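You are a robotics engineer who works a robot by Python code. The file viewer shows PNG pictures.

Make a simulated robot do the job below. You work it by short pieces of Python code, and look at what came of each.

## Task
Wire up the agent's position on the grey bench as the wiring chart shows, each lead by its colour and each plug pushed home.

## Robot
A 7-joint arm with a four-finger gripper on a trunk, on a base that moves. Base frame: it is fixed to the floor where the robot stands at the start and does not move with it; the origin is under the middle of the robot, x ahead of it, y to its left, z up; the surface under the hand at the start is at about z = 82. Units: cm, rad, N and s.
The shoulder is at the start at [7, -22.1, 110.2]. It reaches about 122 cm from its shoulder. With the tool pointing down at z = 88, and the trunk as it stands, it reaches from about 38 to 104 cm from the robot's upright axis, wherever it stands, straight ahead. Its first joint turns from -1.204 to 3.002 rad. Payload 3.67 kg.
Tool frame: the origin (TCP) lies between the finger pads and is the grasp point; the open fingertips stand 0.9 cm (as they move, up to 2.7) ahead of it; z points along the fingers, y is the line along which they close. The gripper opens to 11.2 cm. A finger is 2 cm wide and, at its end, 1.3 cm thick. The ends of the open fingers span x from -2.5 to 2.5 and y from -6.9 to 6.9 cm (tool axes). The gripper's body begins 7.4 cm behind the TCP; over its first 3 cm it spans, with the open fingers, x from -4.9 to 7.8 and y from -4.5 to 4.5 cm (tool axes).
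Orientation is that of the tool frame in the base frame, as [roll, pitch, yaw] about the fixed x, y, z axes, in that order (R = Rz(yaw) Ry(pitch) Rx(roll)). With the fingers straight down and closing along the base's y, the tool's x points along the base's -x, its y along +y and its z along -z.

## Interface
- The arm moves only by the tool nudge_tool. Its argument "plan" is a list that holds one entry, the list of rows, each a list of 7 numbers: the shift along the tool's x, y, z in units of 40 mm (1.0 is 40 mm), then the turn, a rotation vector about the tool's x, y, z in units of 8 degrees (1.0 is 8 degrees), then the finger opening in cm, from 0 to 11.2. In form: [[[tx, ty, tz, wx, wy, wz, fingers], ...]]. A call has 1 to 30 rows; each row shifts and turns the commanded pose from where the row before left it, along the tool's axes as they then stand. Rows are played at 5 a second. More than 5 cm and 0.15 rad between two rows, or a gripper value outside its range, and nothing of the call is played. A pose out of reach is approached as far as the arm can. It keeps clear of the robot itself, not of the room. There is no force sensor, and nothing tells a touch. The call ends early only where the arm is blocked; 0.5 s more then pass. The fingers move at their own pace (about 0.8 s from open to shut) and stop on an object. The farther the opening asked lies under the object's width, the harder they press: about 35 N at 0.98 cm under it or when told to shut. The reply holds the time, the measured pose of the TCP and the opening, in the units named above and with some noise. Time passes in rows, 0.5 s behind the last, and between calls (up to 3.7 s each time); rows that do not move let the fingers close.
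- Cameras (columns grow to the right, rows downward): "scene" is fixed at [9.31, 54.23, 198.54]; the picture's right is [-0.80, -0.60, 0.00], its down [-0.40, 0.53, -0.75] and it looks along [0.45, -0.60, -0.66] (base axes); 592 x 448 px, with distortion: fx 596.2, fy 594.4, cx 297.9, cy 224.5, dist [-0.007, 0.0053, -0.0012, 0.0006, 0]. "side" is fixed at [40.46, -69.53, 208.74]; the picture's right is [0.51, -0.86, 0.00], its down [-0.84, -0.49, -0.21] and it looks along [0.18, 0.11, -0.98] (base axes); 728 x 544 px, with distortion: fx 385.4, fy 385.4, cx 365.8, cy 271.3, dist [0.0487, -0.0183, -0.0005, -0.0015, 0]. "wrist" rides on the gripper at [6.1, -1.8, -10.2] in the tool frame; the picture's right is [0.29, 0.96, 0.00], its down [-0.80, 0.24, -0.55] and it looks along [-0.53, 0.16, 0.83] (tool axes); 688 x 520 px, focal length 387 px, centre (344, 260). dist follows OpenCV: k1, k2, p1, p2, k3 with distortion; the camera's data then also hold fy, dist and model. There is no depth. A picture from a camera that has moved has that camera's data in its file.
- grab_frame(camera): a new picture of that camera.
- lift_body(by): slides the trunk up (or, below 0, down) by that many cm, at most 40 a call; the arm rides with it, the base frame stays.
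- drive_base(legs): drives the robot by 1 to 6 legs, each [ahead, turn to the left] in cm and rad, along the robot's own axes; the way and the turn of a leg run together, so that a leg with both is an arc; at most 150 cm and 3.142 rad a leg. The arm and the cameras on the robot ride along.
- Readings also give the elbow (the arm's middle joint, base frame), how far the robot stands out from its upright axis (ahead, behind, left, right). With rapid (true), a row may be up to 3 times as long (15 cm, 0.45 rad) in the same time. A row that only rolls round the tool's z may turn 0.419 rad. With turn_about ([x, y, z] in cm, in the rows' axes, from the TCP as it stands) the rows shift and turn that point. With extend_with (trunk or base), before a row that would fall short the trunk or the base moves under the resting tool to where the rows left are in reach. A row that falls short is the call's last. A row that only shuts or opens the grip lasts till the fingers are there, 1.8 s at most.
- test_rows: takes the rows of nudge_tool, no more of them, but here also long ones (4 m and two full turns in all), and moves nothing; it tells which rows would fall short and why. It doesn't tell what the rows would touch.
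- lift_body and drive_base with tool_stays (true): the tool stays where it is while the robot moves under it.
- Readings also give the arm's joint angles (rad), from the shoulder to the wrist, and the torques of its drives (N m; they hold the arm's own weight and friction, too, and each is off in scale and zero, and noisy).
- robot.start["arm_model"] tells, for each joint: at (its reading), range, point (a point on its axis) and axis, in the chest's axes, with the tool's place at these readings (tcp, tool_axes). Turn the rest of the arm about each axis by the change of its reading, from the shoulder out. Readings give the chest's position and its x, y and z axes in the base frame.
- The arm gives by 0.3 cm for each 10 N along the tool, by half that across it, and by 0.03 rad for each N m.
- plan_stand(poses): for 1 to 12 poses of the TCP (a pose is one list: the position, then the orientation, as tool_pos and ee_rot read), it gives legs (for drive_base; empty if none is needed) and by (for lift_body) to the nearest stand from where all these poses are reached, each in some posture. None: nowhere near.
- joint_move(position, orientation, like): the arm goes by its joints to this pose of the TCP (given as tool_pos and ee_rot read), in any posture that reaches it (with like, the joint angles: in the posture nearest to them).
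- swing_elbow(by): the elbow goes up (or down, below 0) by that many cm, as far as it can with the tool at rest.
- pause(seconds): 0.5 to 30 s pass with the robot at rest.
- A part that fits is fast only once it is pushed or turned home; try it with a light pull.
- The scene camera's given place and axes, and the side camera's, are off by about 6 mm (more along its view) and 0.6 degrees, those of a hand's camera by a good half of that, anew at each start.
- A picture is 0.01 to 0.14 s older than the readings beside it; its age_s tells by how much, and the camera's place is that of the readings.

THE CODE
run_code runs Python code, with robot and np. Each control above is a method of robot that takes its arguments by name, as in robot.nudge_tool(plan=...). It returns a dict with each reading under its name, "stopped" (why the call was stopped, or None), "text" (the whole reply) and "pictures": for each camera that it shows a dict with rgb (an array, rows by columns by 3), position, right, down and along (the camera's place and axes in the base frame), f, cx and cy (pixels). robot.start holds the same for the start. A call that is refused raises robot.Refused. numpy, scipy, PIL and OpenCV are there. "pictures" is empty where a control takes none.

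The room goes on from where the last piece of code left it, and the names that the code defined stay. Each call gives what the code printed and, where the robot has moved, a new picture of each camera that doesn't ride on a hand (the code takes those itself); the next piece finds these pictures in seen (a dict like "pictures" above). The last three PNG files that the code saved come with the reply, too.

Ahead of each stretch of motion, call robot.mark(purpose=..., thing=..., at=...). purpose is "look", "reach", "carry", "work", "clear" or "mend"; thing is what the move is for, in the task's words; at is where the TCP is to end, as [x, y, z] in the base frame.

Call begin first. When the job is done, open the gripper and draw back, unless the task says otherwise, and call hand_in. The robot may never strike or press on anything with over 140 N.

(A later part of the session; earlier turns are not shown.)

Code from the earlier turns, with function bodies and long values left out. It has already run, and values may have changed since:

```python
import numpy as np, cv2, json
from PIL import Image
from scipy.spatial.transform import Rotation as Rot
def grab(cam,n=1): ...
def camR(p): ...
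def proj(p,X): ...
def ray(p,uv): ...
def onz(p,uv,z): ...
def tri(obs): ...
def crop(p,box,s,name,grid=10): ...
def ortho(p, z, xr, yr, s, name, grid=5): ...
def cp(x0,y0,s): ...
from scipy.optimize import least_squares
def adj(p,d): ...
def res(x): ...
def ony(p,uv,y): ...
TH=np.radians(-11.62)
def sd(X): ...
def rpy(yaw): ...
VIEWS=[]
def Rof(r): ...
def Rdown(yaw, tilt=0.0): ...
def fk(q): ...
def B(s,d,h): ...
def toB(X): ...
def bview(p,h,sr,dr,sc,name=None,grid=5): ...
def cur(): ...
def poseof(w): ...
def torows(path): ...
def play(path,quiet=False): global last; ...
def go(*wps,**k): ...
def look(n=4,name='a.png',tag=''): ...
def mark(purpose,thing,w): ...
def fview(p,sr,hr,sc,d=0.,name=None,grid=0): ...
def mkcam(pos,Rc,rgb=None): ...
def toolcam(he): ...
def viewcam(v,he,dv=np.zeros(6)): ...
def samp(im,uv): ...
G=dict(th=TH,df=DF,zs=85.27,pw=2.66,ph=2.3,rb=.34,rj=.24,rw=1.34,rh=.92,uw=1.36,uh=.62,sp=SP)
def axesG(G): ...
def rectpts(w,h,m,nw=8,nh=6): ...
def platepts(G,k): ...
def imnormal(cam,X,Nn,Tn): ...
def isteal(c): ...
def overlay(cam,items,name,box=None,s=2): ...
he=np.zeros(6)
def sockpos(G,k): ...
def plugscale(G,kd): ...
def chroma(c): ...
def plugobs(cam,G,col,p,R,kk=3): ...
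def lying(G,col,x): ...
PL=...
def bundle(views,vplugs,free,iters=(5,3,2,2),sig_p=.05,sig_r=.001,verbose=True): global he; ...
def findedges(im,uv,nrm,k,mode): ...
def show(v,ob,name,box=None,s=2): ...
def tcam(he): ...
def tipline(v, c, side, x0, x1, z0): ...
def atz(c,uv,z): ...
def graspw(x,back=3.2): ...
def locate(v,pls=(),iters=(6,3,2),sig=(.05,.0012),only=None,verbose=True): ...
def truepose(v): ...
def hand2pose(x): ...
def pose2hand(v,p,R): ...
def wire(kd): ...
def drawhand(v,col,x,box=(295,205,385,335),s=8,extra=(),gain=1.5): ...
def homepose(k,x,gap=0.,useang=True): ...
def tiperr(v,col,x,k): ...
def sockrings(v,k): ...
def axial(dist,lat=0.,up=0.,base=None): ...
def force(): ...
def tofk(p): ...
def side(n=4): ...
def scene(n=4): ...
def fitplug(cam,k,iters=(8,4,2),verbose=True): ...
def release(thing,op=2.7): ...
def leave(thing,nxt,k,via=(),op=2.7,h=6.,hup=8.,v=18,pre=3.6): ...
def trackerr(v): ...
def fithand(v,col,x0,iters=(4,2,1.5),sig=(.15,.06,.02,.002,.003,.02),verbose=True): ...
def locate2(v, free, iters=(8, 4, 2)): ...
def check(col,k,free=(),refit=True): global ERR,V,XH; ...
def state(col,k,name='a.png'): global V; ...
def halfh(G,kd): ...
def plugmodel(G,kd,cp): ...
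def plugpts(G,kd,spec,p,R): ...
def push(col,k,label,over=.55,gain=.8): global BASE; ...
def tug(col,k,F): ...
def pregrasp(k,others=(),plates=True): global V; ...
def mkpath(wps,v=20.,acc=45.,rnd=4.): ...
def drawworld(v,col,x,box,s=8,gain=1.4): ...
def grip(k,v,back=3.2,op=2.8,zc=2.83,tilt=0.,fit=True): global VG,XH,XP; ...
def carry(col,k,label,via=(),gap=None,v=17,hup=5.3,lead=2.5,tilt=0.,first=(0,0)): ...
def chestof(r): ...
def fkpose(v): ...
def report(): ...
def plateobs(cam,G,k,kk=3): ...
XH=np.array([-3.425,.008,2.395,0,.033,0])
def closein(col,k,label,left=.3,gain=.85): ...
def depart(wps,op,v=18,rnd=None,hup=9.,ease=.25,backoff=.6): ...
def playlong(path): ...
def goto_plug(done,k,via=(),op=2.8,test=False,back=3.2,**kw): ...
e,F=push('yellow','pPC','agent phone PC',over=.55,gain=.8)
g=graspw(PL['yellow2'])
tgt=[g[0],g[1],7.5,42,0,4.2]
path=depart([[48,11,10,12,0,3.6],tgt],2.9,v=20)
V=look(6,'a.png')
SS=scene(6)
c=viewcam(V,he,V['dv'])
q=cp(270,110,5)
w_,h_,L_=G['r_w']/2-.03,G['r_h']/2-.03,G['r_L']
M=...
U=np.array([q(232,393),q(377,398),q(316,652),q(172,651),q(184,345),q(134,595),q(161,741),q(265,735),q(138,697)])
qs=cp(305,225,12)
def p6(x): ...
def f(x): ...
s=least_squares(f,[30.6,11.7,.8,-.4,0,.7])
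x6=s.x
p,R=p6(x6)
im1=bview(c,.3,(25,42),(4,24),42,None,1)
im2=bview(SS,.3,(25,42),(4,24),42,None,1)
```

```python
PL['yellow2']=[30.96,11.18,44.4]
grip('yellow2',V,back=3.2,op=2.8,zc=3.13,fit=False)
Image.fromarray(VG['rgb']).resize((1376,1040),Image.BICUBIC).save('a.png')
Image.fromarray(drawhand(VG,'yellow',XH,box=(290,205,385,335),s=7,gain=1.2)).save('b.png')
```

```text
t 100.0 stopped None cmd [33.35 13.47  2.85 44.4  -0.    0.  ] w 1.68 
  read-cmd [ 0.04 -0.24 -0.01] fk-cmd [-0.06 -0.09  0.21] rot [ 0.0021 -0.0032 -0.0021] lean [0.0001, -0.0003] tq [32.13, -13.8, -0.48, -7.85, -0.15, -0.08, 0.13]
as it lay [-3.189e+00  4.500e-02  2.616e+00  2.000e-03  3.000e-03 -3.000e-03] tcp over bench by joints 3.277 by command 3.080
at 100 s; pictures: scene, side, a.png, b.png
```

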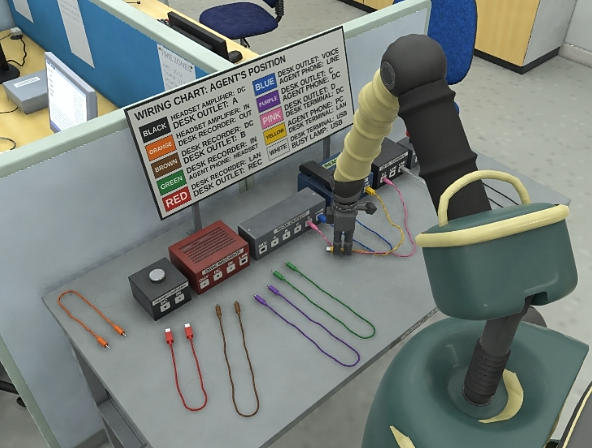

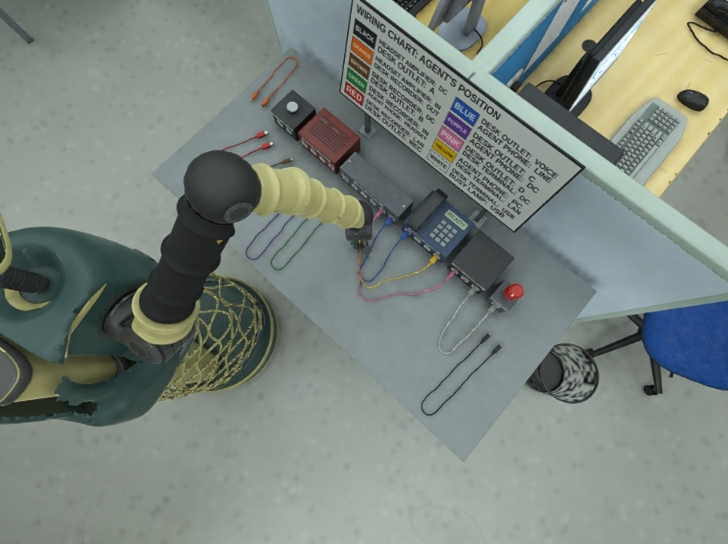

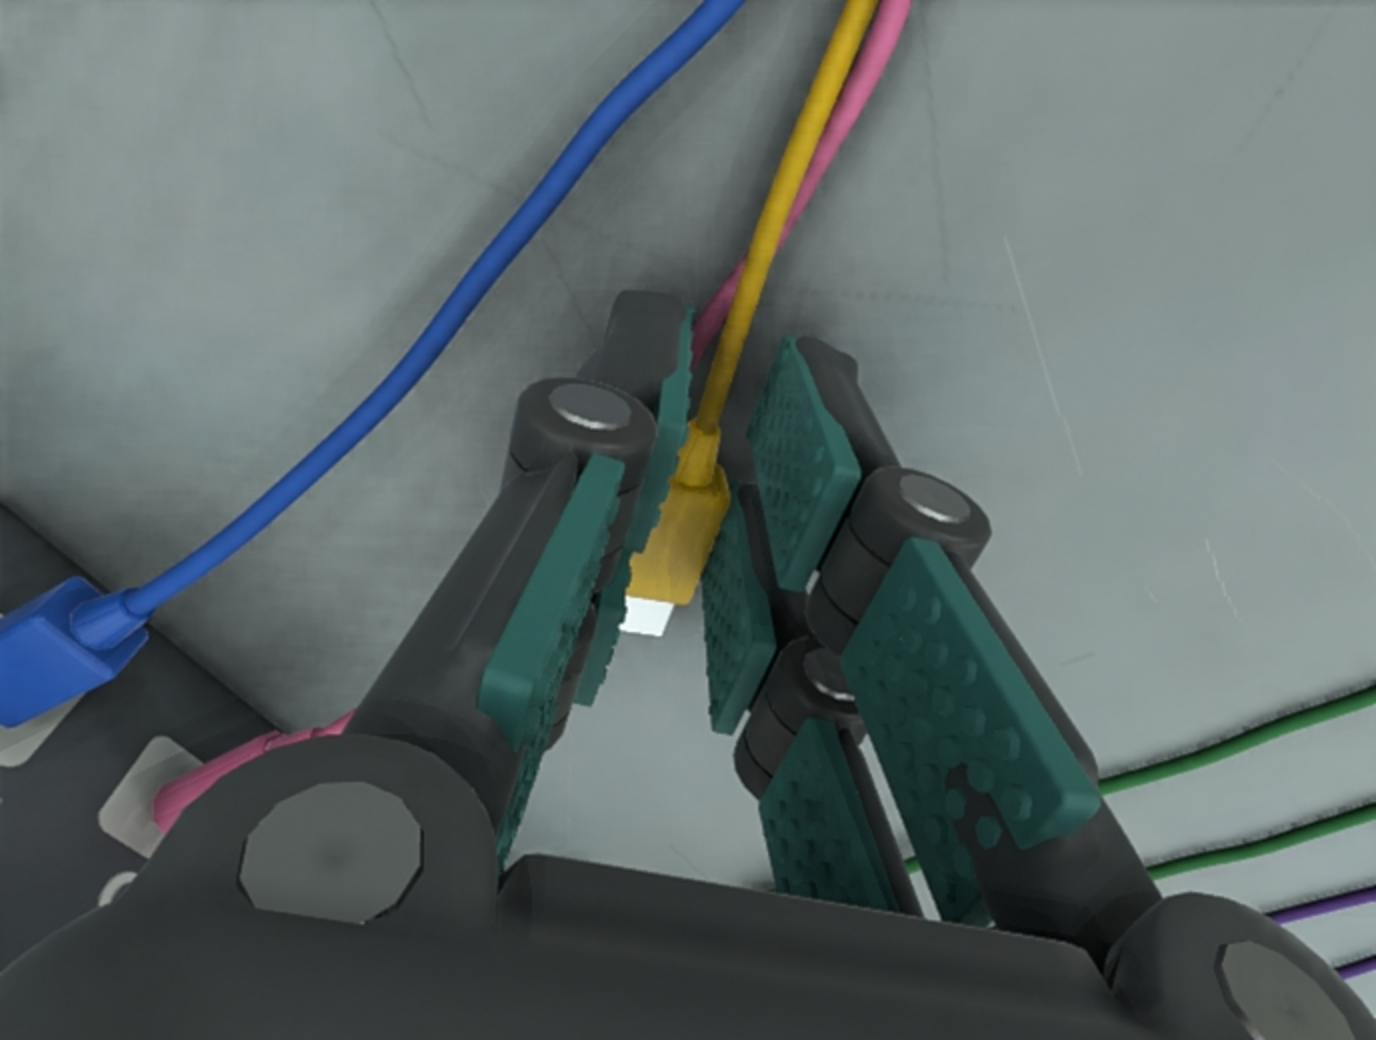

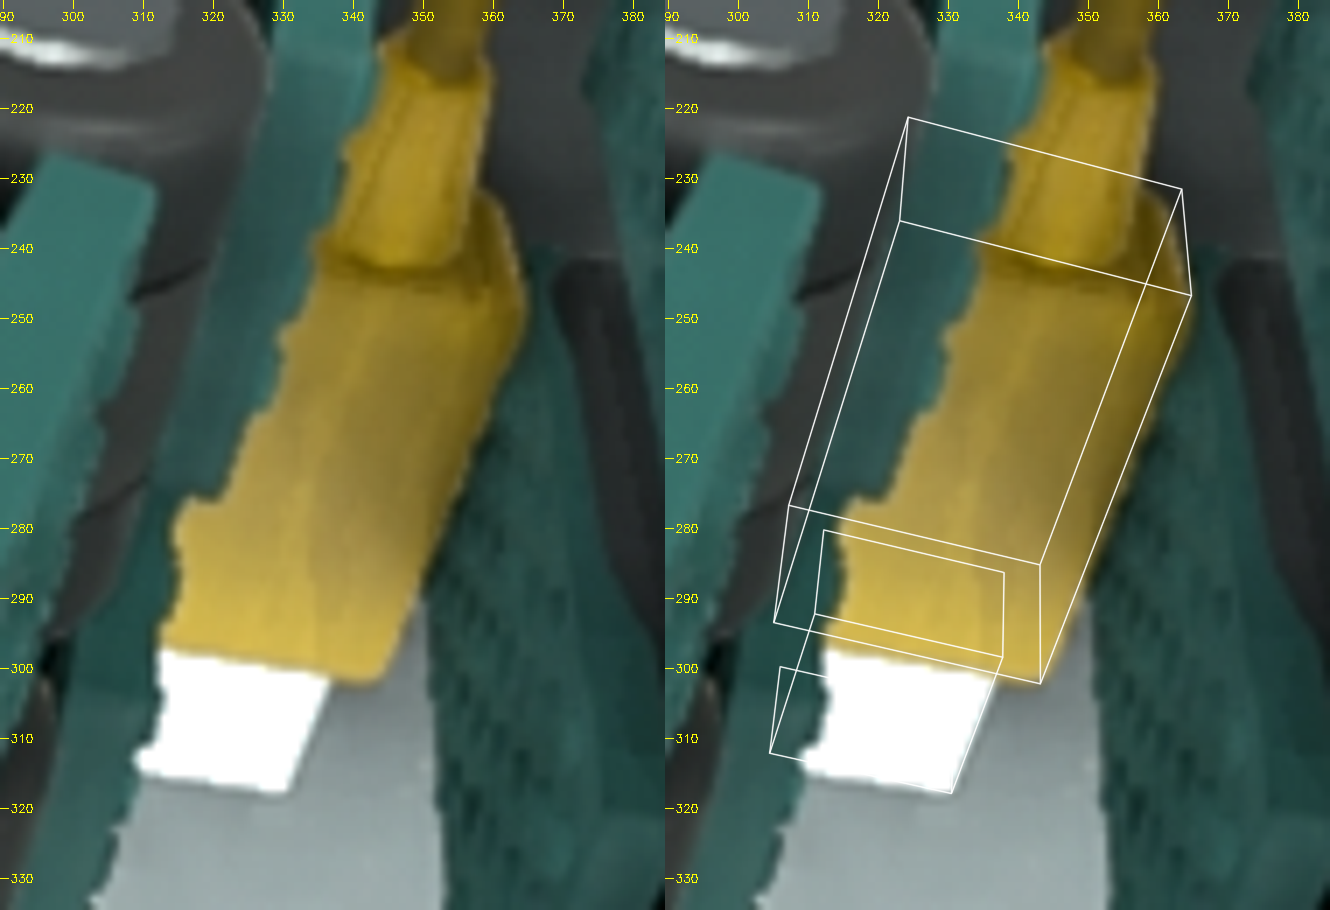

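```python
c_=cur(); w=[29.8,18.7,2.87,80,0,0]
mark('mend','yellow lead plug, laid flat off the pink cord',w[:2]+[2.55])
path=mkpath([[c_[0]-.3,c_[1]+.3,3.9,46,0,0],[30.0,18.3,3.9,77,0,0],w],v=10,acc=25,rnd=1.)
path=np.vstack([path,w[:5]+[2.9],w[:2]+[2.7,80,0,2.9],w[:2]+[2.55,80,0,2.9]])
play(path)
V=look(6,'a.png'); V['dv']=np.array([0,0,-.05,0,0,0.])
a=np.radians(80); PL['yellow2']=[29.8-3.15*np.sin(a),18.7-3.15*np.cos(a),80]; fitplug(viewcam(V,he,V['dv']),'yellow2')
Image.fromarray(drawworld(V,'yellow',PL['yellow2'],(285,205,385,335),7,1.2)).save('b.png')
```

```text
t 103.0 stopped None cmd [29.8  18.7   2.55 80.   -0.    2.9 ] w 2.91 
  read-cmd [-0.05 -0.13 -0.05] fk-cmd [-0.22 -0.14  0.12] rot [-0.0002 -0.0038  0.0028] lean [0.0001, -0.0004] tq [30.54, -14.42, 2.08, -7.26, -0.11, 0.2, 0.03]
yellow2 [26.73 18.06 92.06] was [26.7  18.15 80.  ] n 47 rms px 0.35
at 103 s; pictures: scene, side, a.png, b.png
```

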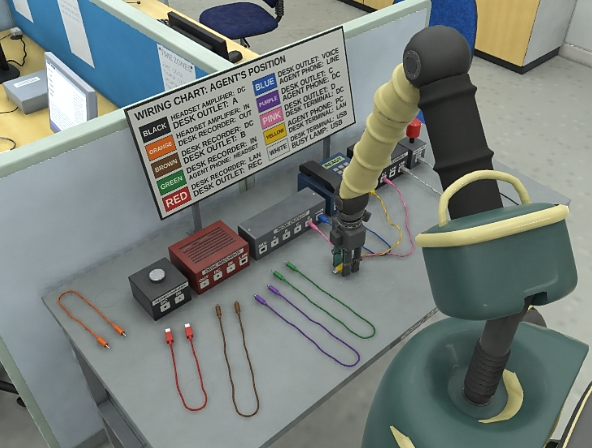

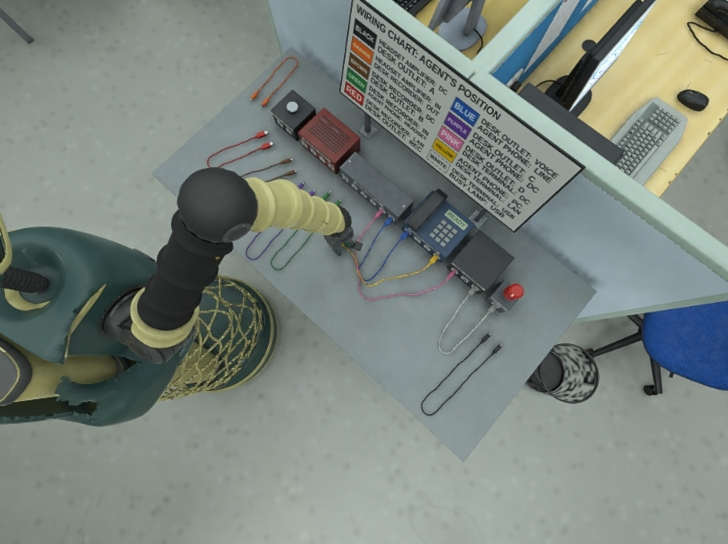

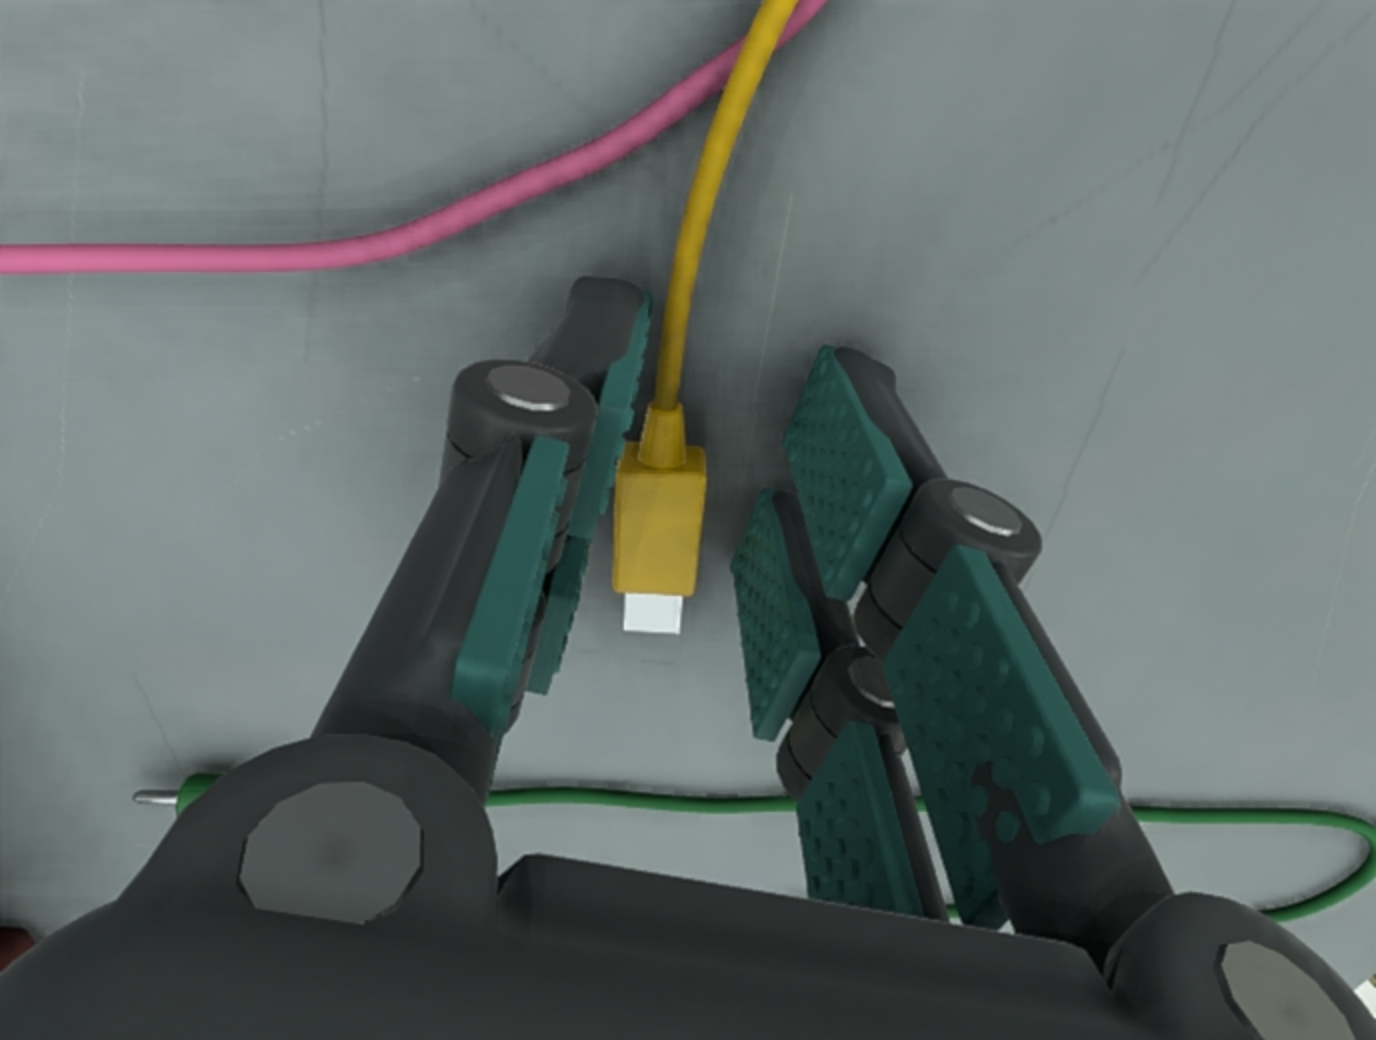

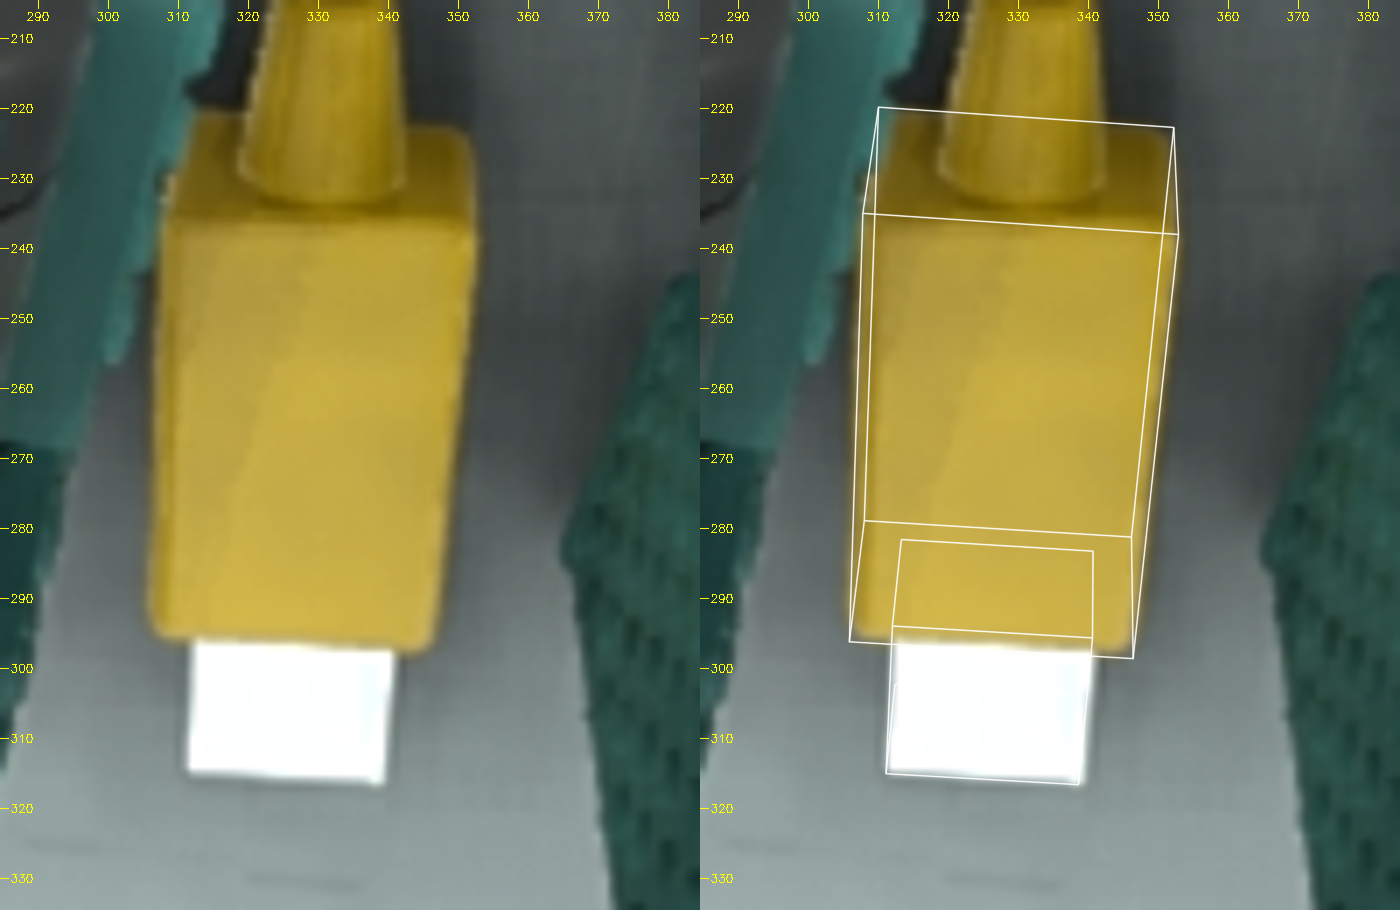

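```python
import inspect
print(cur())
print(PL)
```

```text
[29.8  18.7   2.55 80.   -0.    2.9 ]
{'pink1': [np.float64(37.563243597858246), np.float64(9.326001188539738), np.float64(-17.720507141924266)], 'pink2': [np.float64(42.23377220942151), np.float64(10.239908282874802), np.float64(-19.015405081140496)], 'yellow1': [np.float64(22.479352598576774), np.float64(11.418620128599084), np.float64(11.298254474182606)], 'yellow2': [np.float64(26.734168367425543), np.float64(18.06091882060123), np.float64(92.06228189094892)], 'green1': [np.float64(13.778193270332073), np.float64(7.556499194889732), np.float64(3.532638151456007)], 'green2': [np.float64(18.562375283082247), np.float64(7.267163497693525), np.float64(4.254534581000119)], 'purple1': [np.float64(4.694245137478694), np.float64(11.030388357556614), np.float64(3.7116976552577414)], 'purple2': [np.float64(9.475499471100818), np.float64(10.690055365090096), np.float64(3.803935007277886)], 'brown1': [np.float64(-4.7316092897003434), np.float64(7.223693741466182), np.float64(-28.477184488910382)], 'brown2': [np.float64(-0.5098372059424389), np.float64(9.451909646587517), np.float64(-28.05226257035295)], 'red1': [np.float64(-18.610002772553806), np.float64(5.947294554376178), np.float64(-22.90654807892108)], 'red2': [np.float64(-14.212245915710513), np.float64(7.844859225061763), np.float64(-22.794164607451826)], 'blue1': [np.float64(66.27186153195849), np.float64(11.340323877165874), np.float64(10.81869880461005)], 'blue2': [np.float64(70.39183626033633), np.float64(11.8076788181075), np.float64(-64.11572554437419)], 'white1': [50.98, 21.66, 91.3], 'white2': [np.float64(57.01443503316358), np.float64(18.081672336313414), np.float64(-2.3192989747508355)], 'black1': [np.float64(85.09260973203784), np.float64(9.091250171651462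), np.float64(-5.56779860167961)], 'black2': [np.float64(89.8593998578712), np.float64(9.537565299282342), np.float64(-5.583805567104923)], 'pink3': [np.float64(42.18315828912976), np.float64(10.134080352428882), np.float64(-13.375277516305431)], 'white3': [np.float64(60.380781826143625), np.float64(16.83958971697527), np.float64(-14.796045800112786)], 'white4': [55.7, 15.4, -17]}
at 103 s; pictures: none, as the robot has not moved
```

```python
DS=side(); bview(DS,.55,(-40,100),(-15,48),10,'a.png',1)
SS=scene(); bview(SS,.55,(-40,100),(-15,48),10,'b.png',1)
Image.fromarray(V['rgb']).resize((1376,1040),Image.BICUBIC).save('c.png')
```

```text
at 103 s; pictures: a.png, b.png, c.png
```

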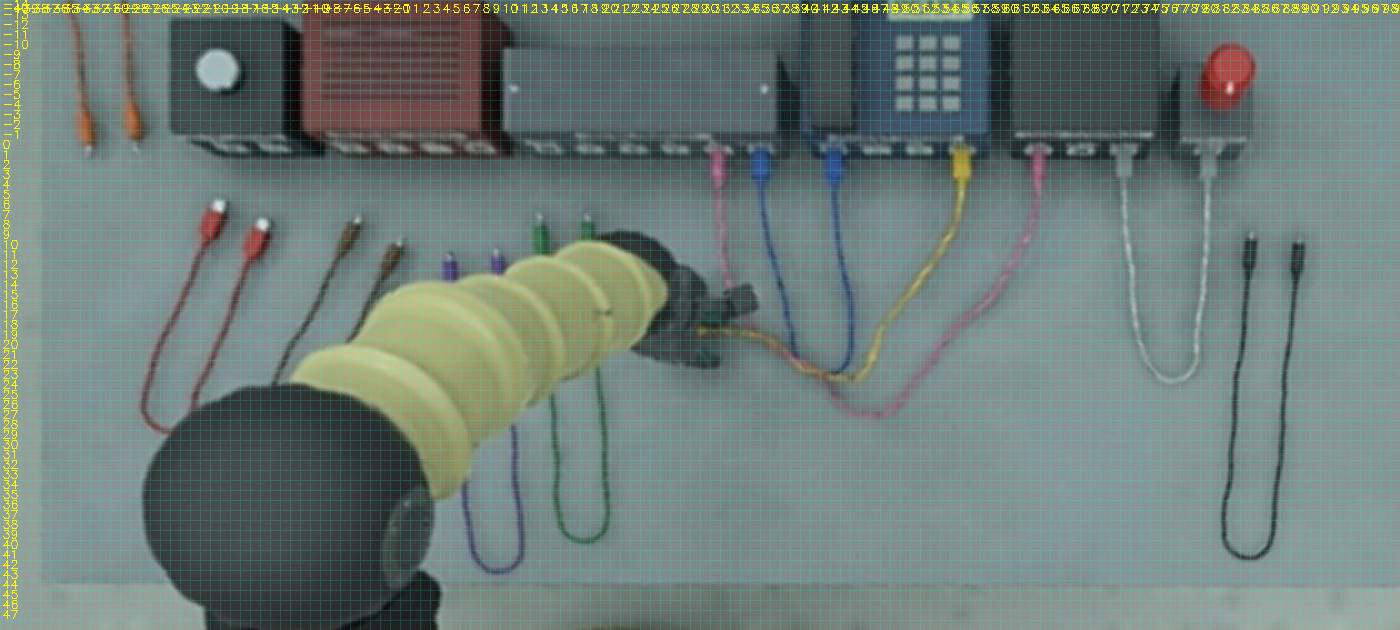

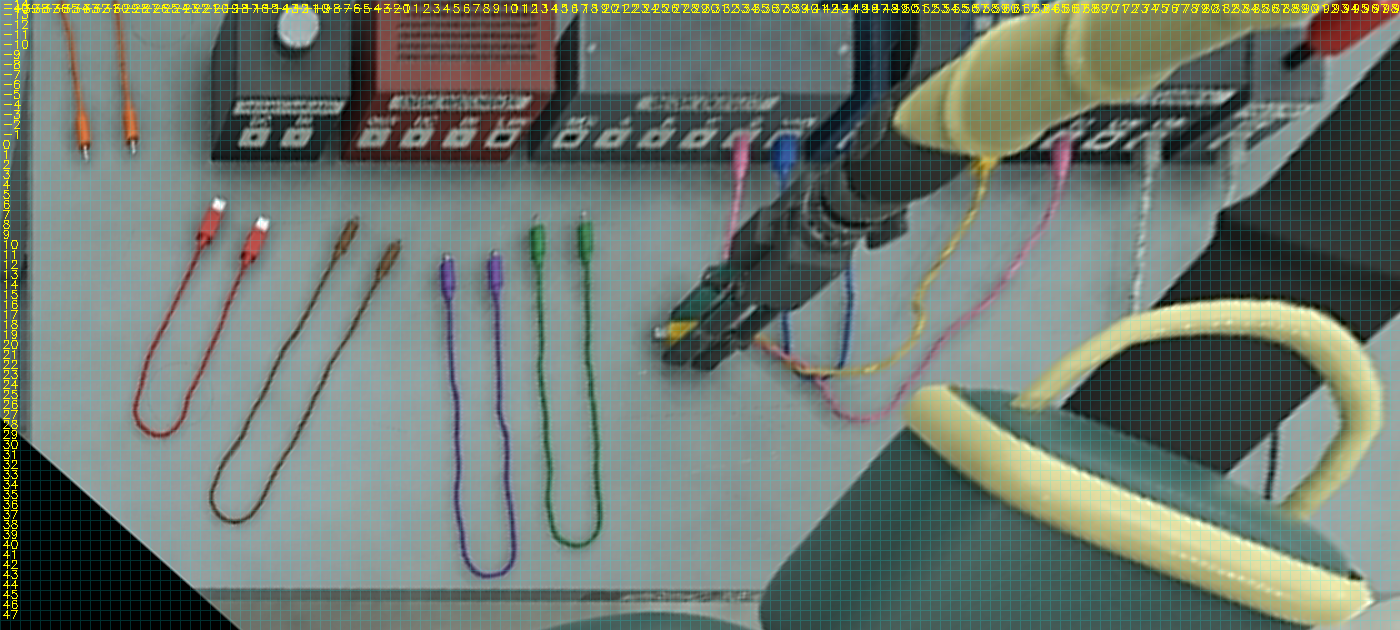

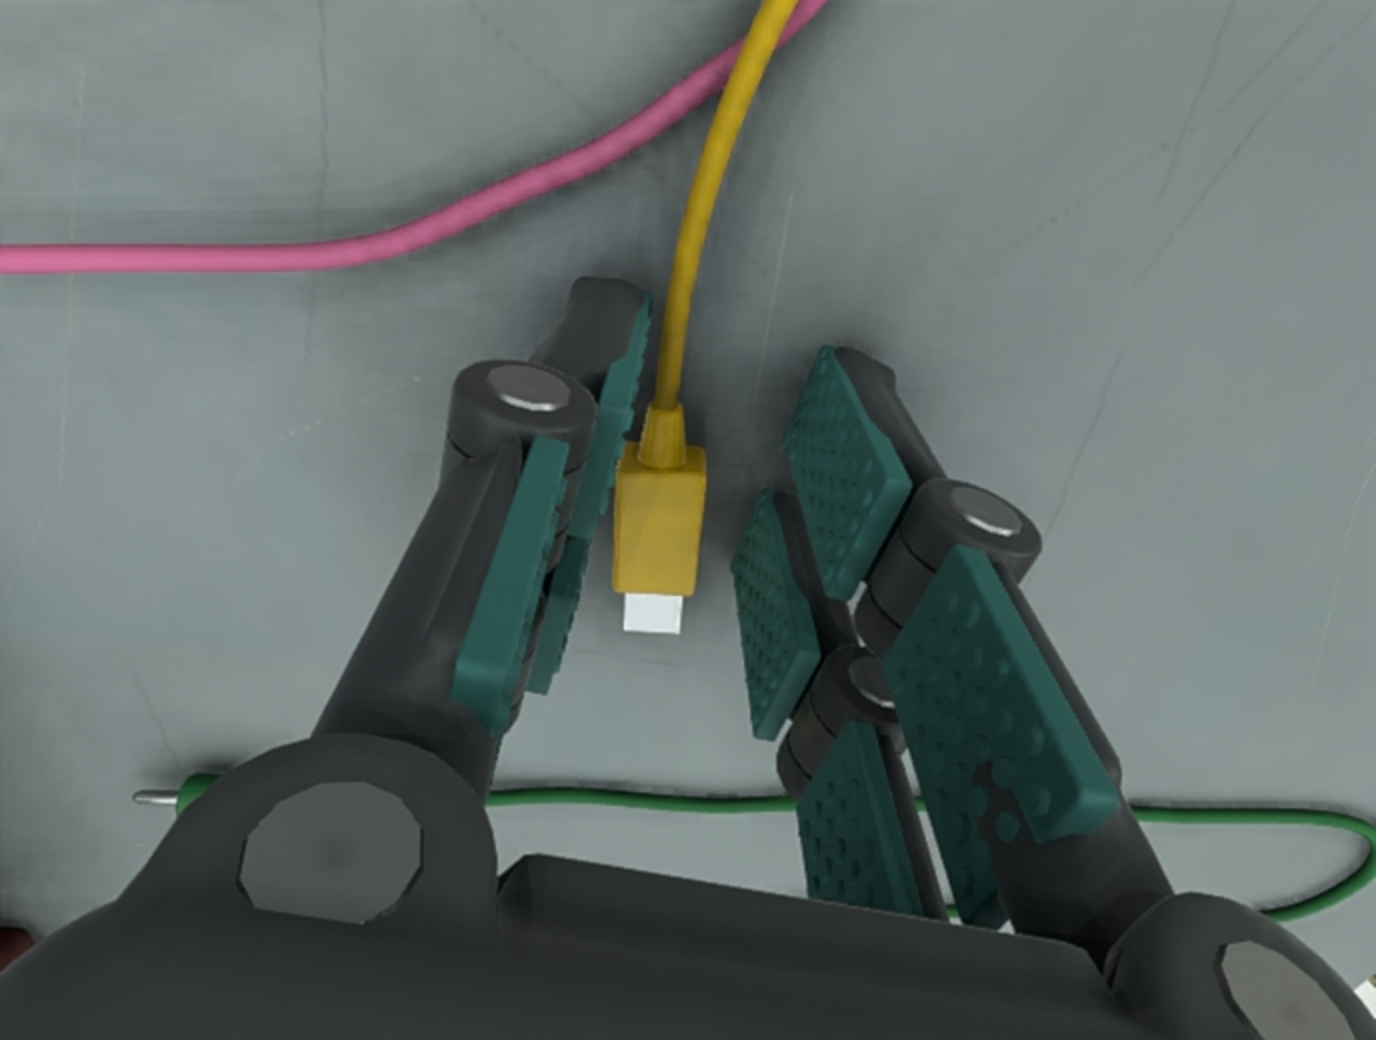

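```python
ims=[np.array(Image.fromarray(VIEWS[i]['rgb'][170:370,250:420]).resize((510,600),Image.BICUBIC)) for i in (45,50,52)]
Image.fromarray(np.hstack(ims)).save('a.png')
Image.fromarray(VIEWS[47]['rgb']).resize((1376,1040),Image.BICUBIC).save('b.png')
Image.fromarray(VIEWS[50]['rgb']).resize((1376,1040),Image.BICUBIC).save('c.png')
```

```text
at 103 s; pictures: a.png, b.png, c.png
```

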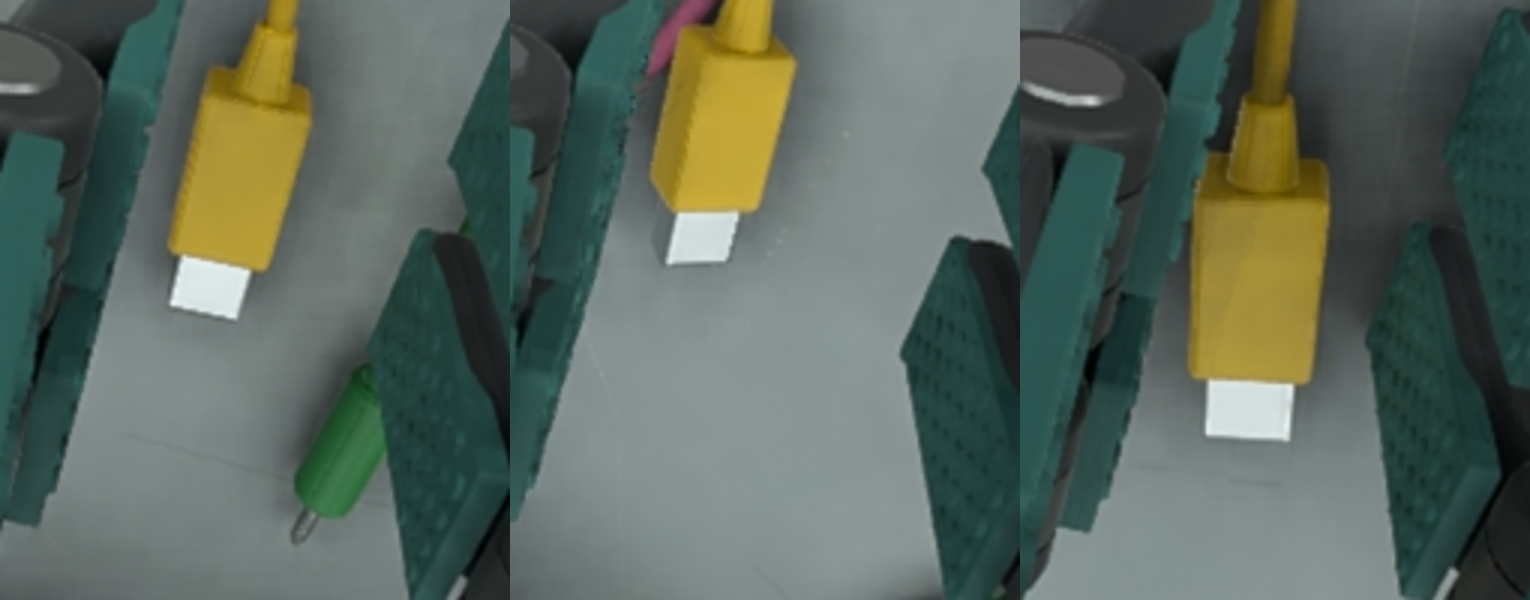

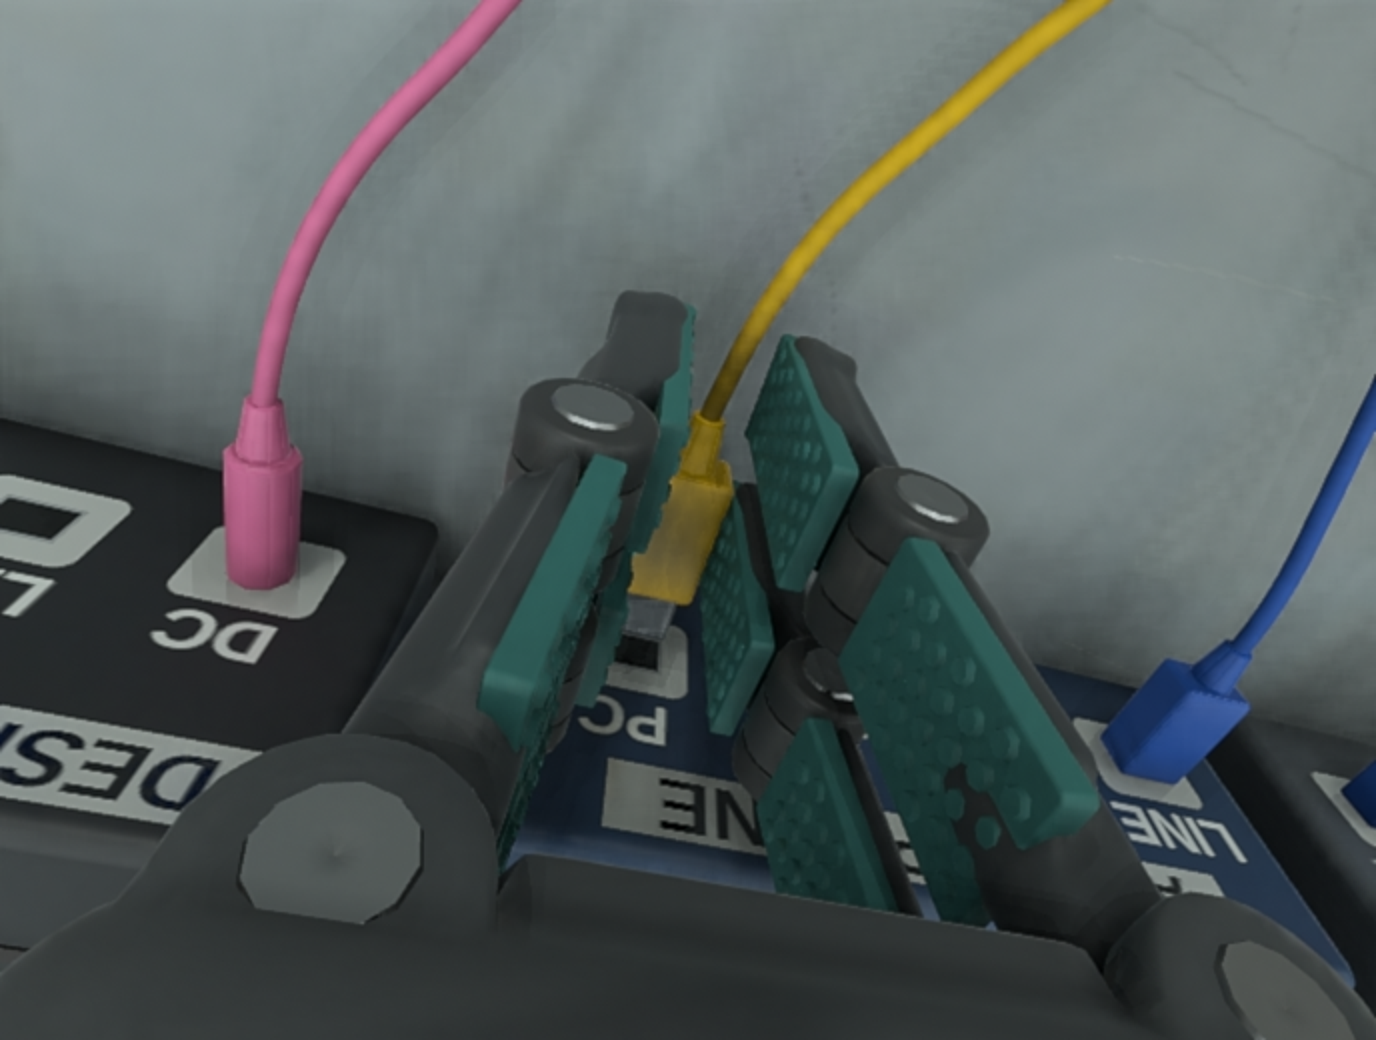

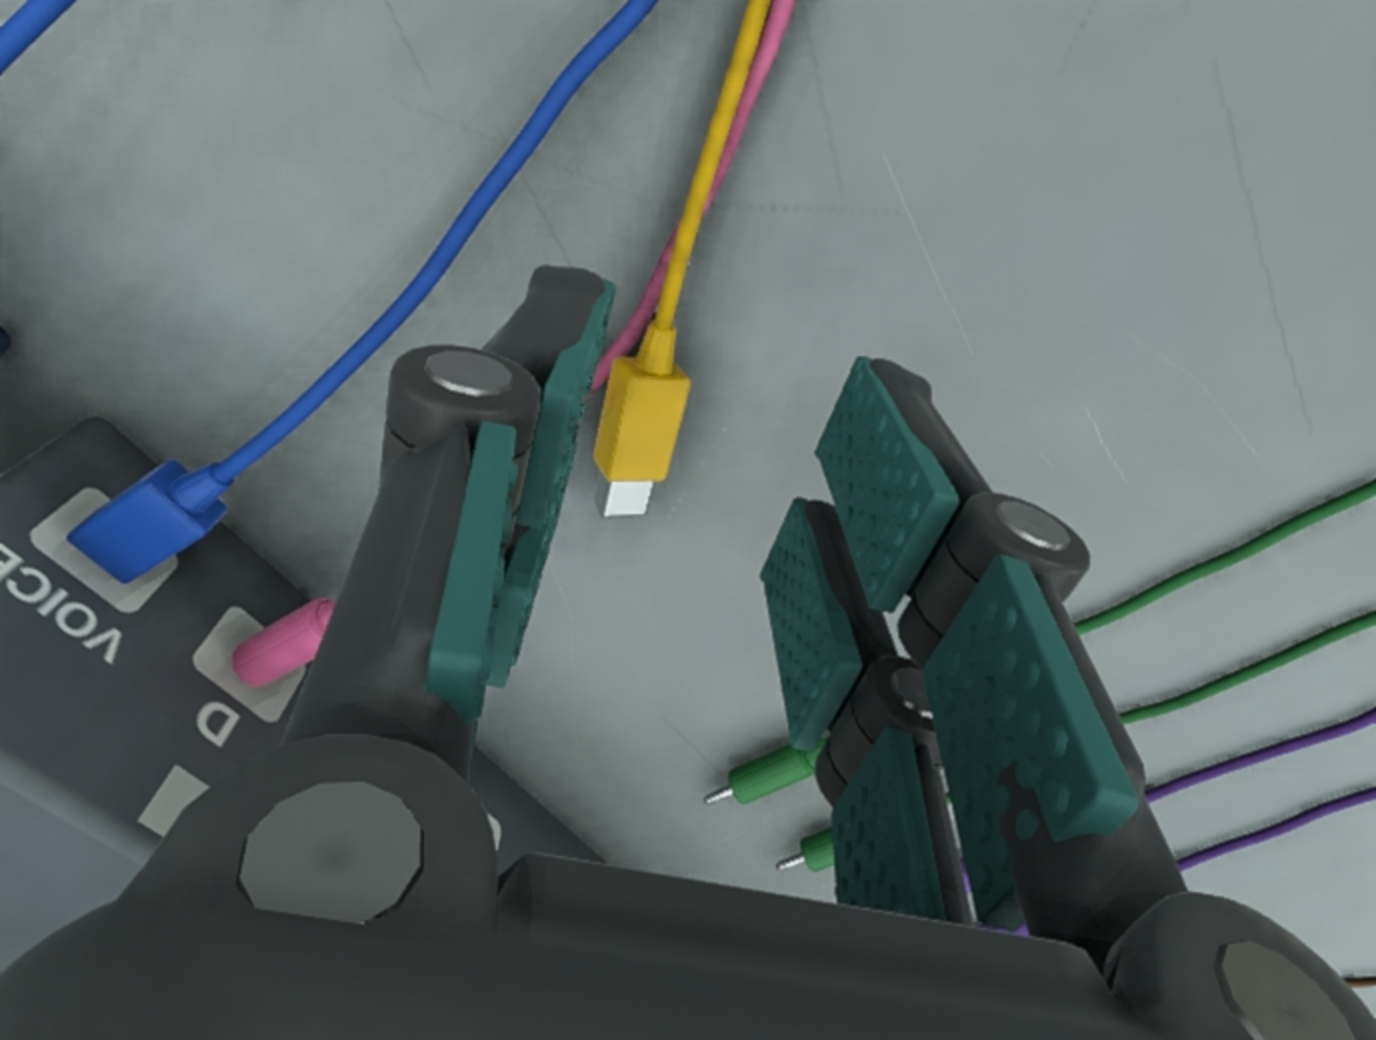

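```python
print(V['dv'], V is VIEWS[-1])
grip('yellow2',V,back=3.2,op=2.9,zc=2.83)
print(VG['w'])
Image.fromarray(drawhand(VG,'yellow',XH,box=(275,205,385,345),s=6)).save('a.png')
DS=side(); bview(DS,.55,(20,85),(-3,35),20,'b.png',1)
```

```text
[ 0.    0.   -0.05  0.    0.    0.  ] True
t 105.0 stopped None cmd [30.09 18.01  2.55 92.06 -0.    0.  ] w 1.65 
  read-cmd [-0.07 -0.14 -0.04] fk-cmd [-0.04 -0.1   0.09] rot [-0.0008 -0.0031  0.0037] lean [0.0001, -0.0005] tq [29.11, -15.4, 2.9, -7.28, -0.11, 0.09, 0.09]
as it lay [-3.312e+00  3.500e-02  2.238e+00 -1.000e-03  3.000e-03  4.000e-03] tcp over bench by joints 2.780 by command 2.780
in hand [-3.212e+00 -2.200e-02  2.238e+00  0.000e+00  3.000e-03 -1.000e-02] prior [-3.312e+00  0.000e+00  2.238e+00  0.000e+00  3.000e-03  0.000e+00] n 24 rms px 0.2
1.65
at 105 s; pictures: scene, side, a.png, b.png
```

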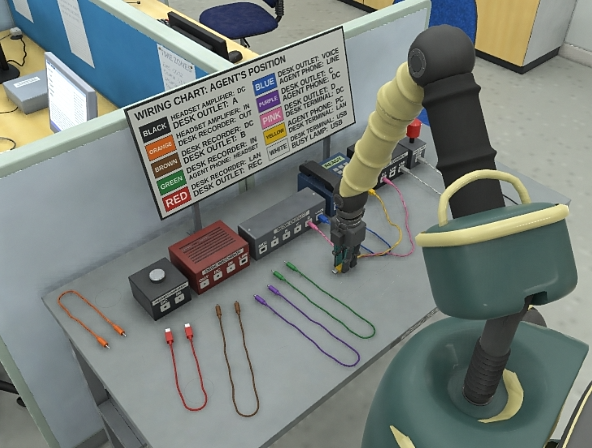

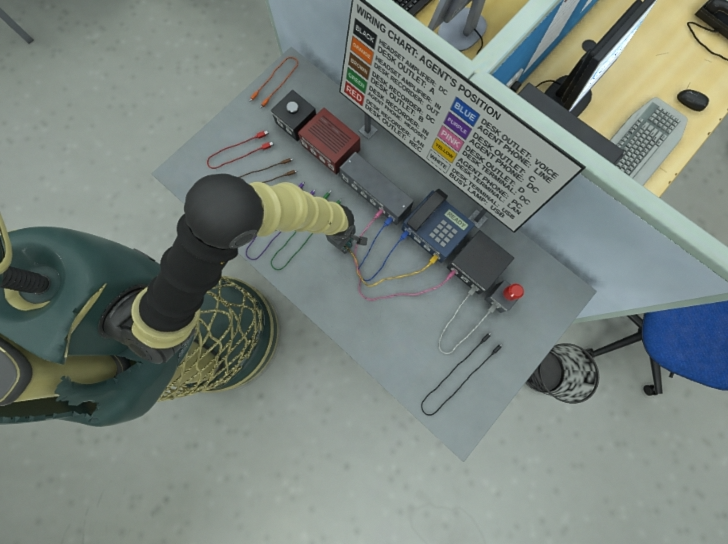

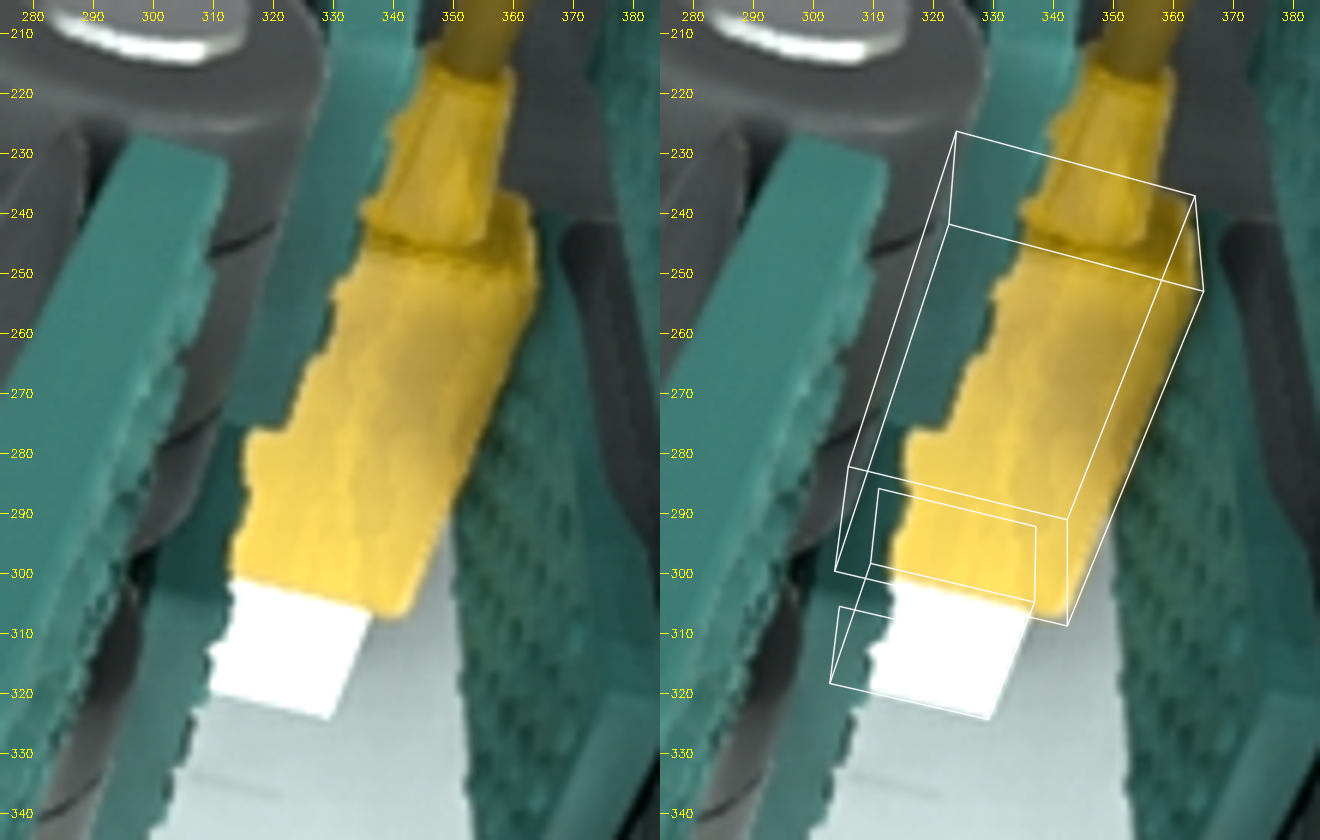

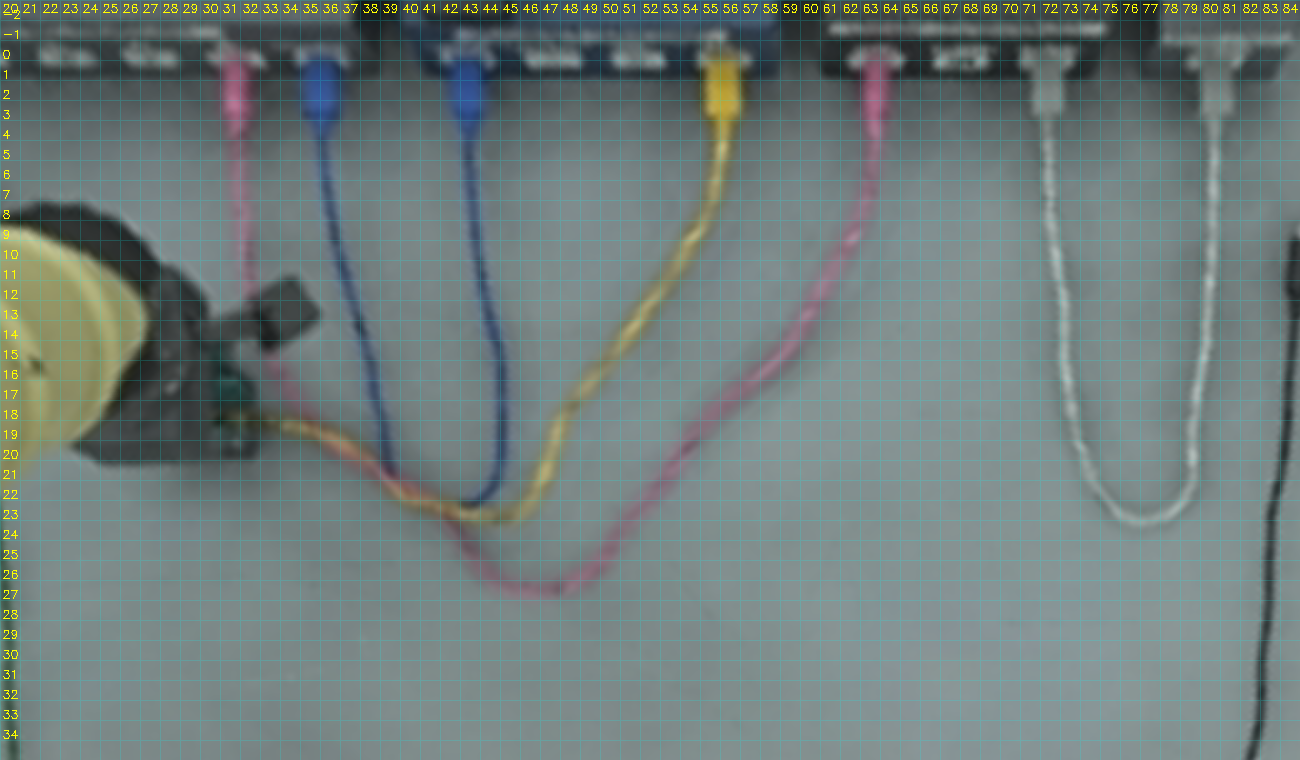

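```python
carry('yellow','tLAN','desk terminal LAN',via=[[46,16,11,35],[64,13,9,3]],hup=9,first=(2,0),v=17)
check('yellow','tLAN')
DS=side(); bview(DS,.55,(20,85),(-3,35),20,'c.png',1)
```

```text
t 109.5 stopped None cmd [67.91  6.03  5.12 -0.22 -0.    0.  ] w 1.61 
  read-cmd [-0.09 -0.27  0.04] fk-cmd [-0.12 -0.09  0.19] rot [ 0.0036  0.0034 -0.0015] lean [0.0002, -0.0009] tq [34.8, -26.16, -2.72, -12.84, -0.17, 0.33, 0.06]
locate dv(s,d,h) [ 0.019  0.062 -0.136] [ 0.0015  0.0001 -0.    ] rms px 0.19 [('pHEAD', 13), ('pDC', 40), ('pPC', 8), ('tLAN', 12), ('tUSB', 9), ('lUSB', 8)]
in hand [-3.217e+00 -1.000e-02  2.236e+00 -0.000e+00  3.000e-03 -1.000e-03] prior [-3.212e+00 -2.200e-02  2.238e+00  0.000e+00  3.000e-03 -1.000e-02] n 24 rms px 0.19
tip: right -0.115 up -0.026 | shoulder gap 1.971 | roll -0.12 pitch(down) 0.38 yaw(left) 0.03
force [-0.2  0.5]
at 109 s; pictures: scene, side, a.png, b.png, c.png
```

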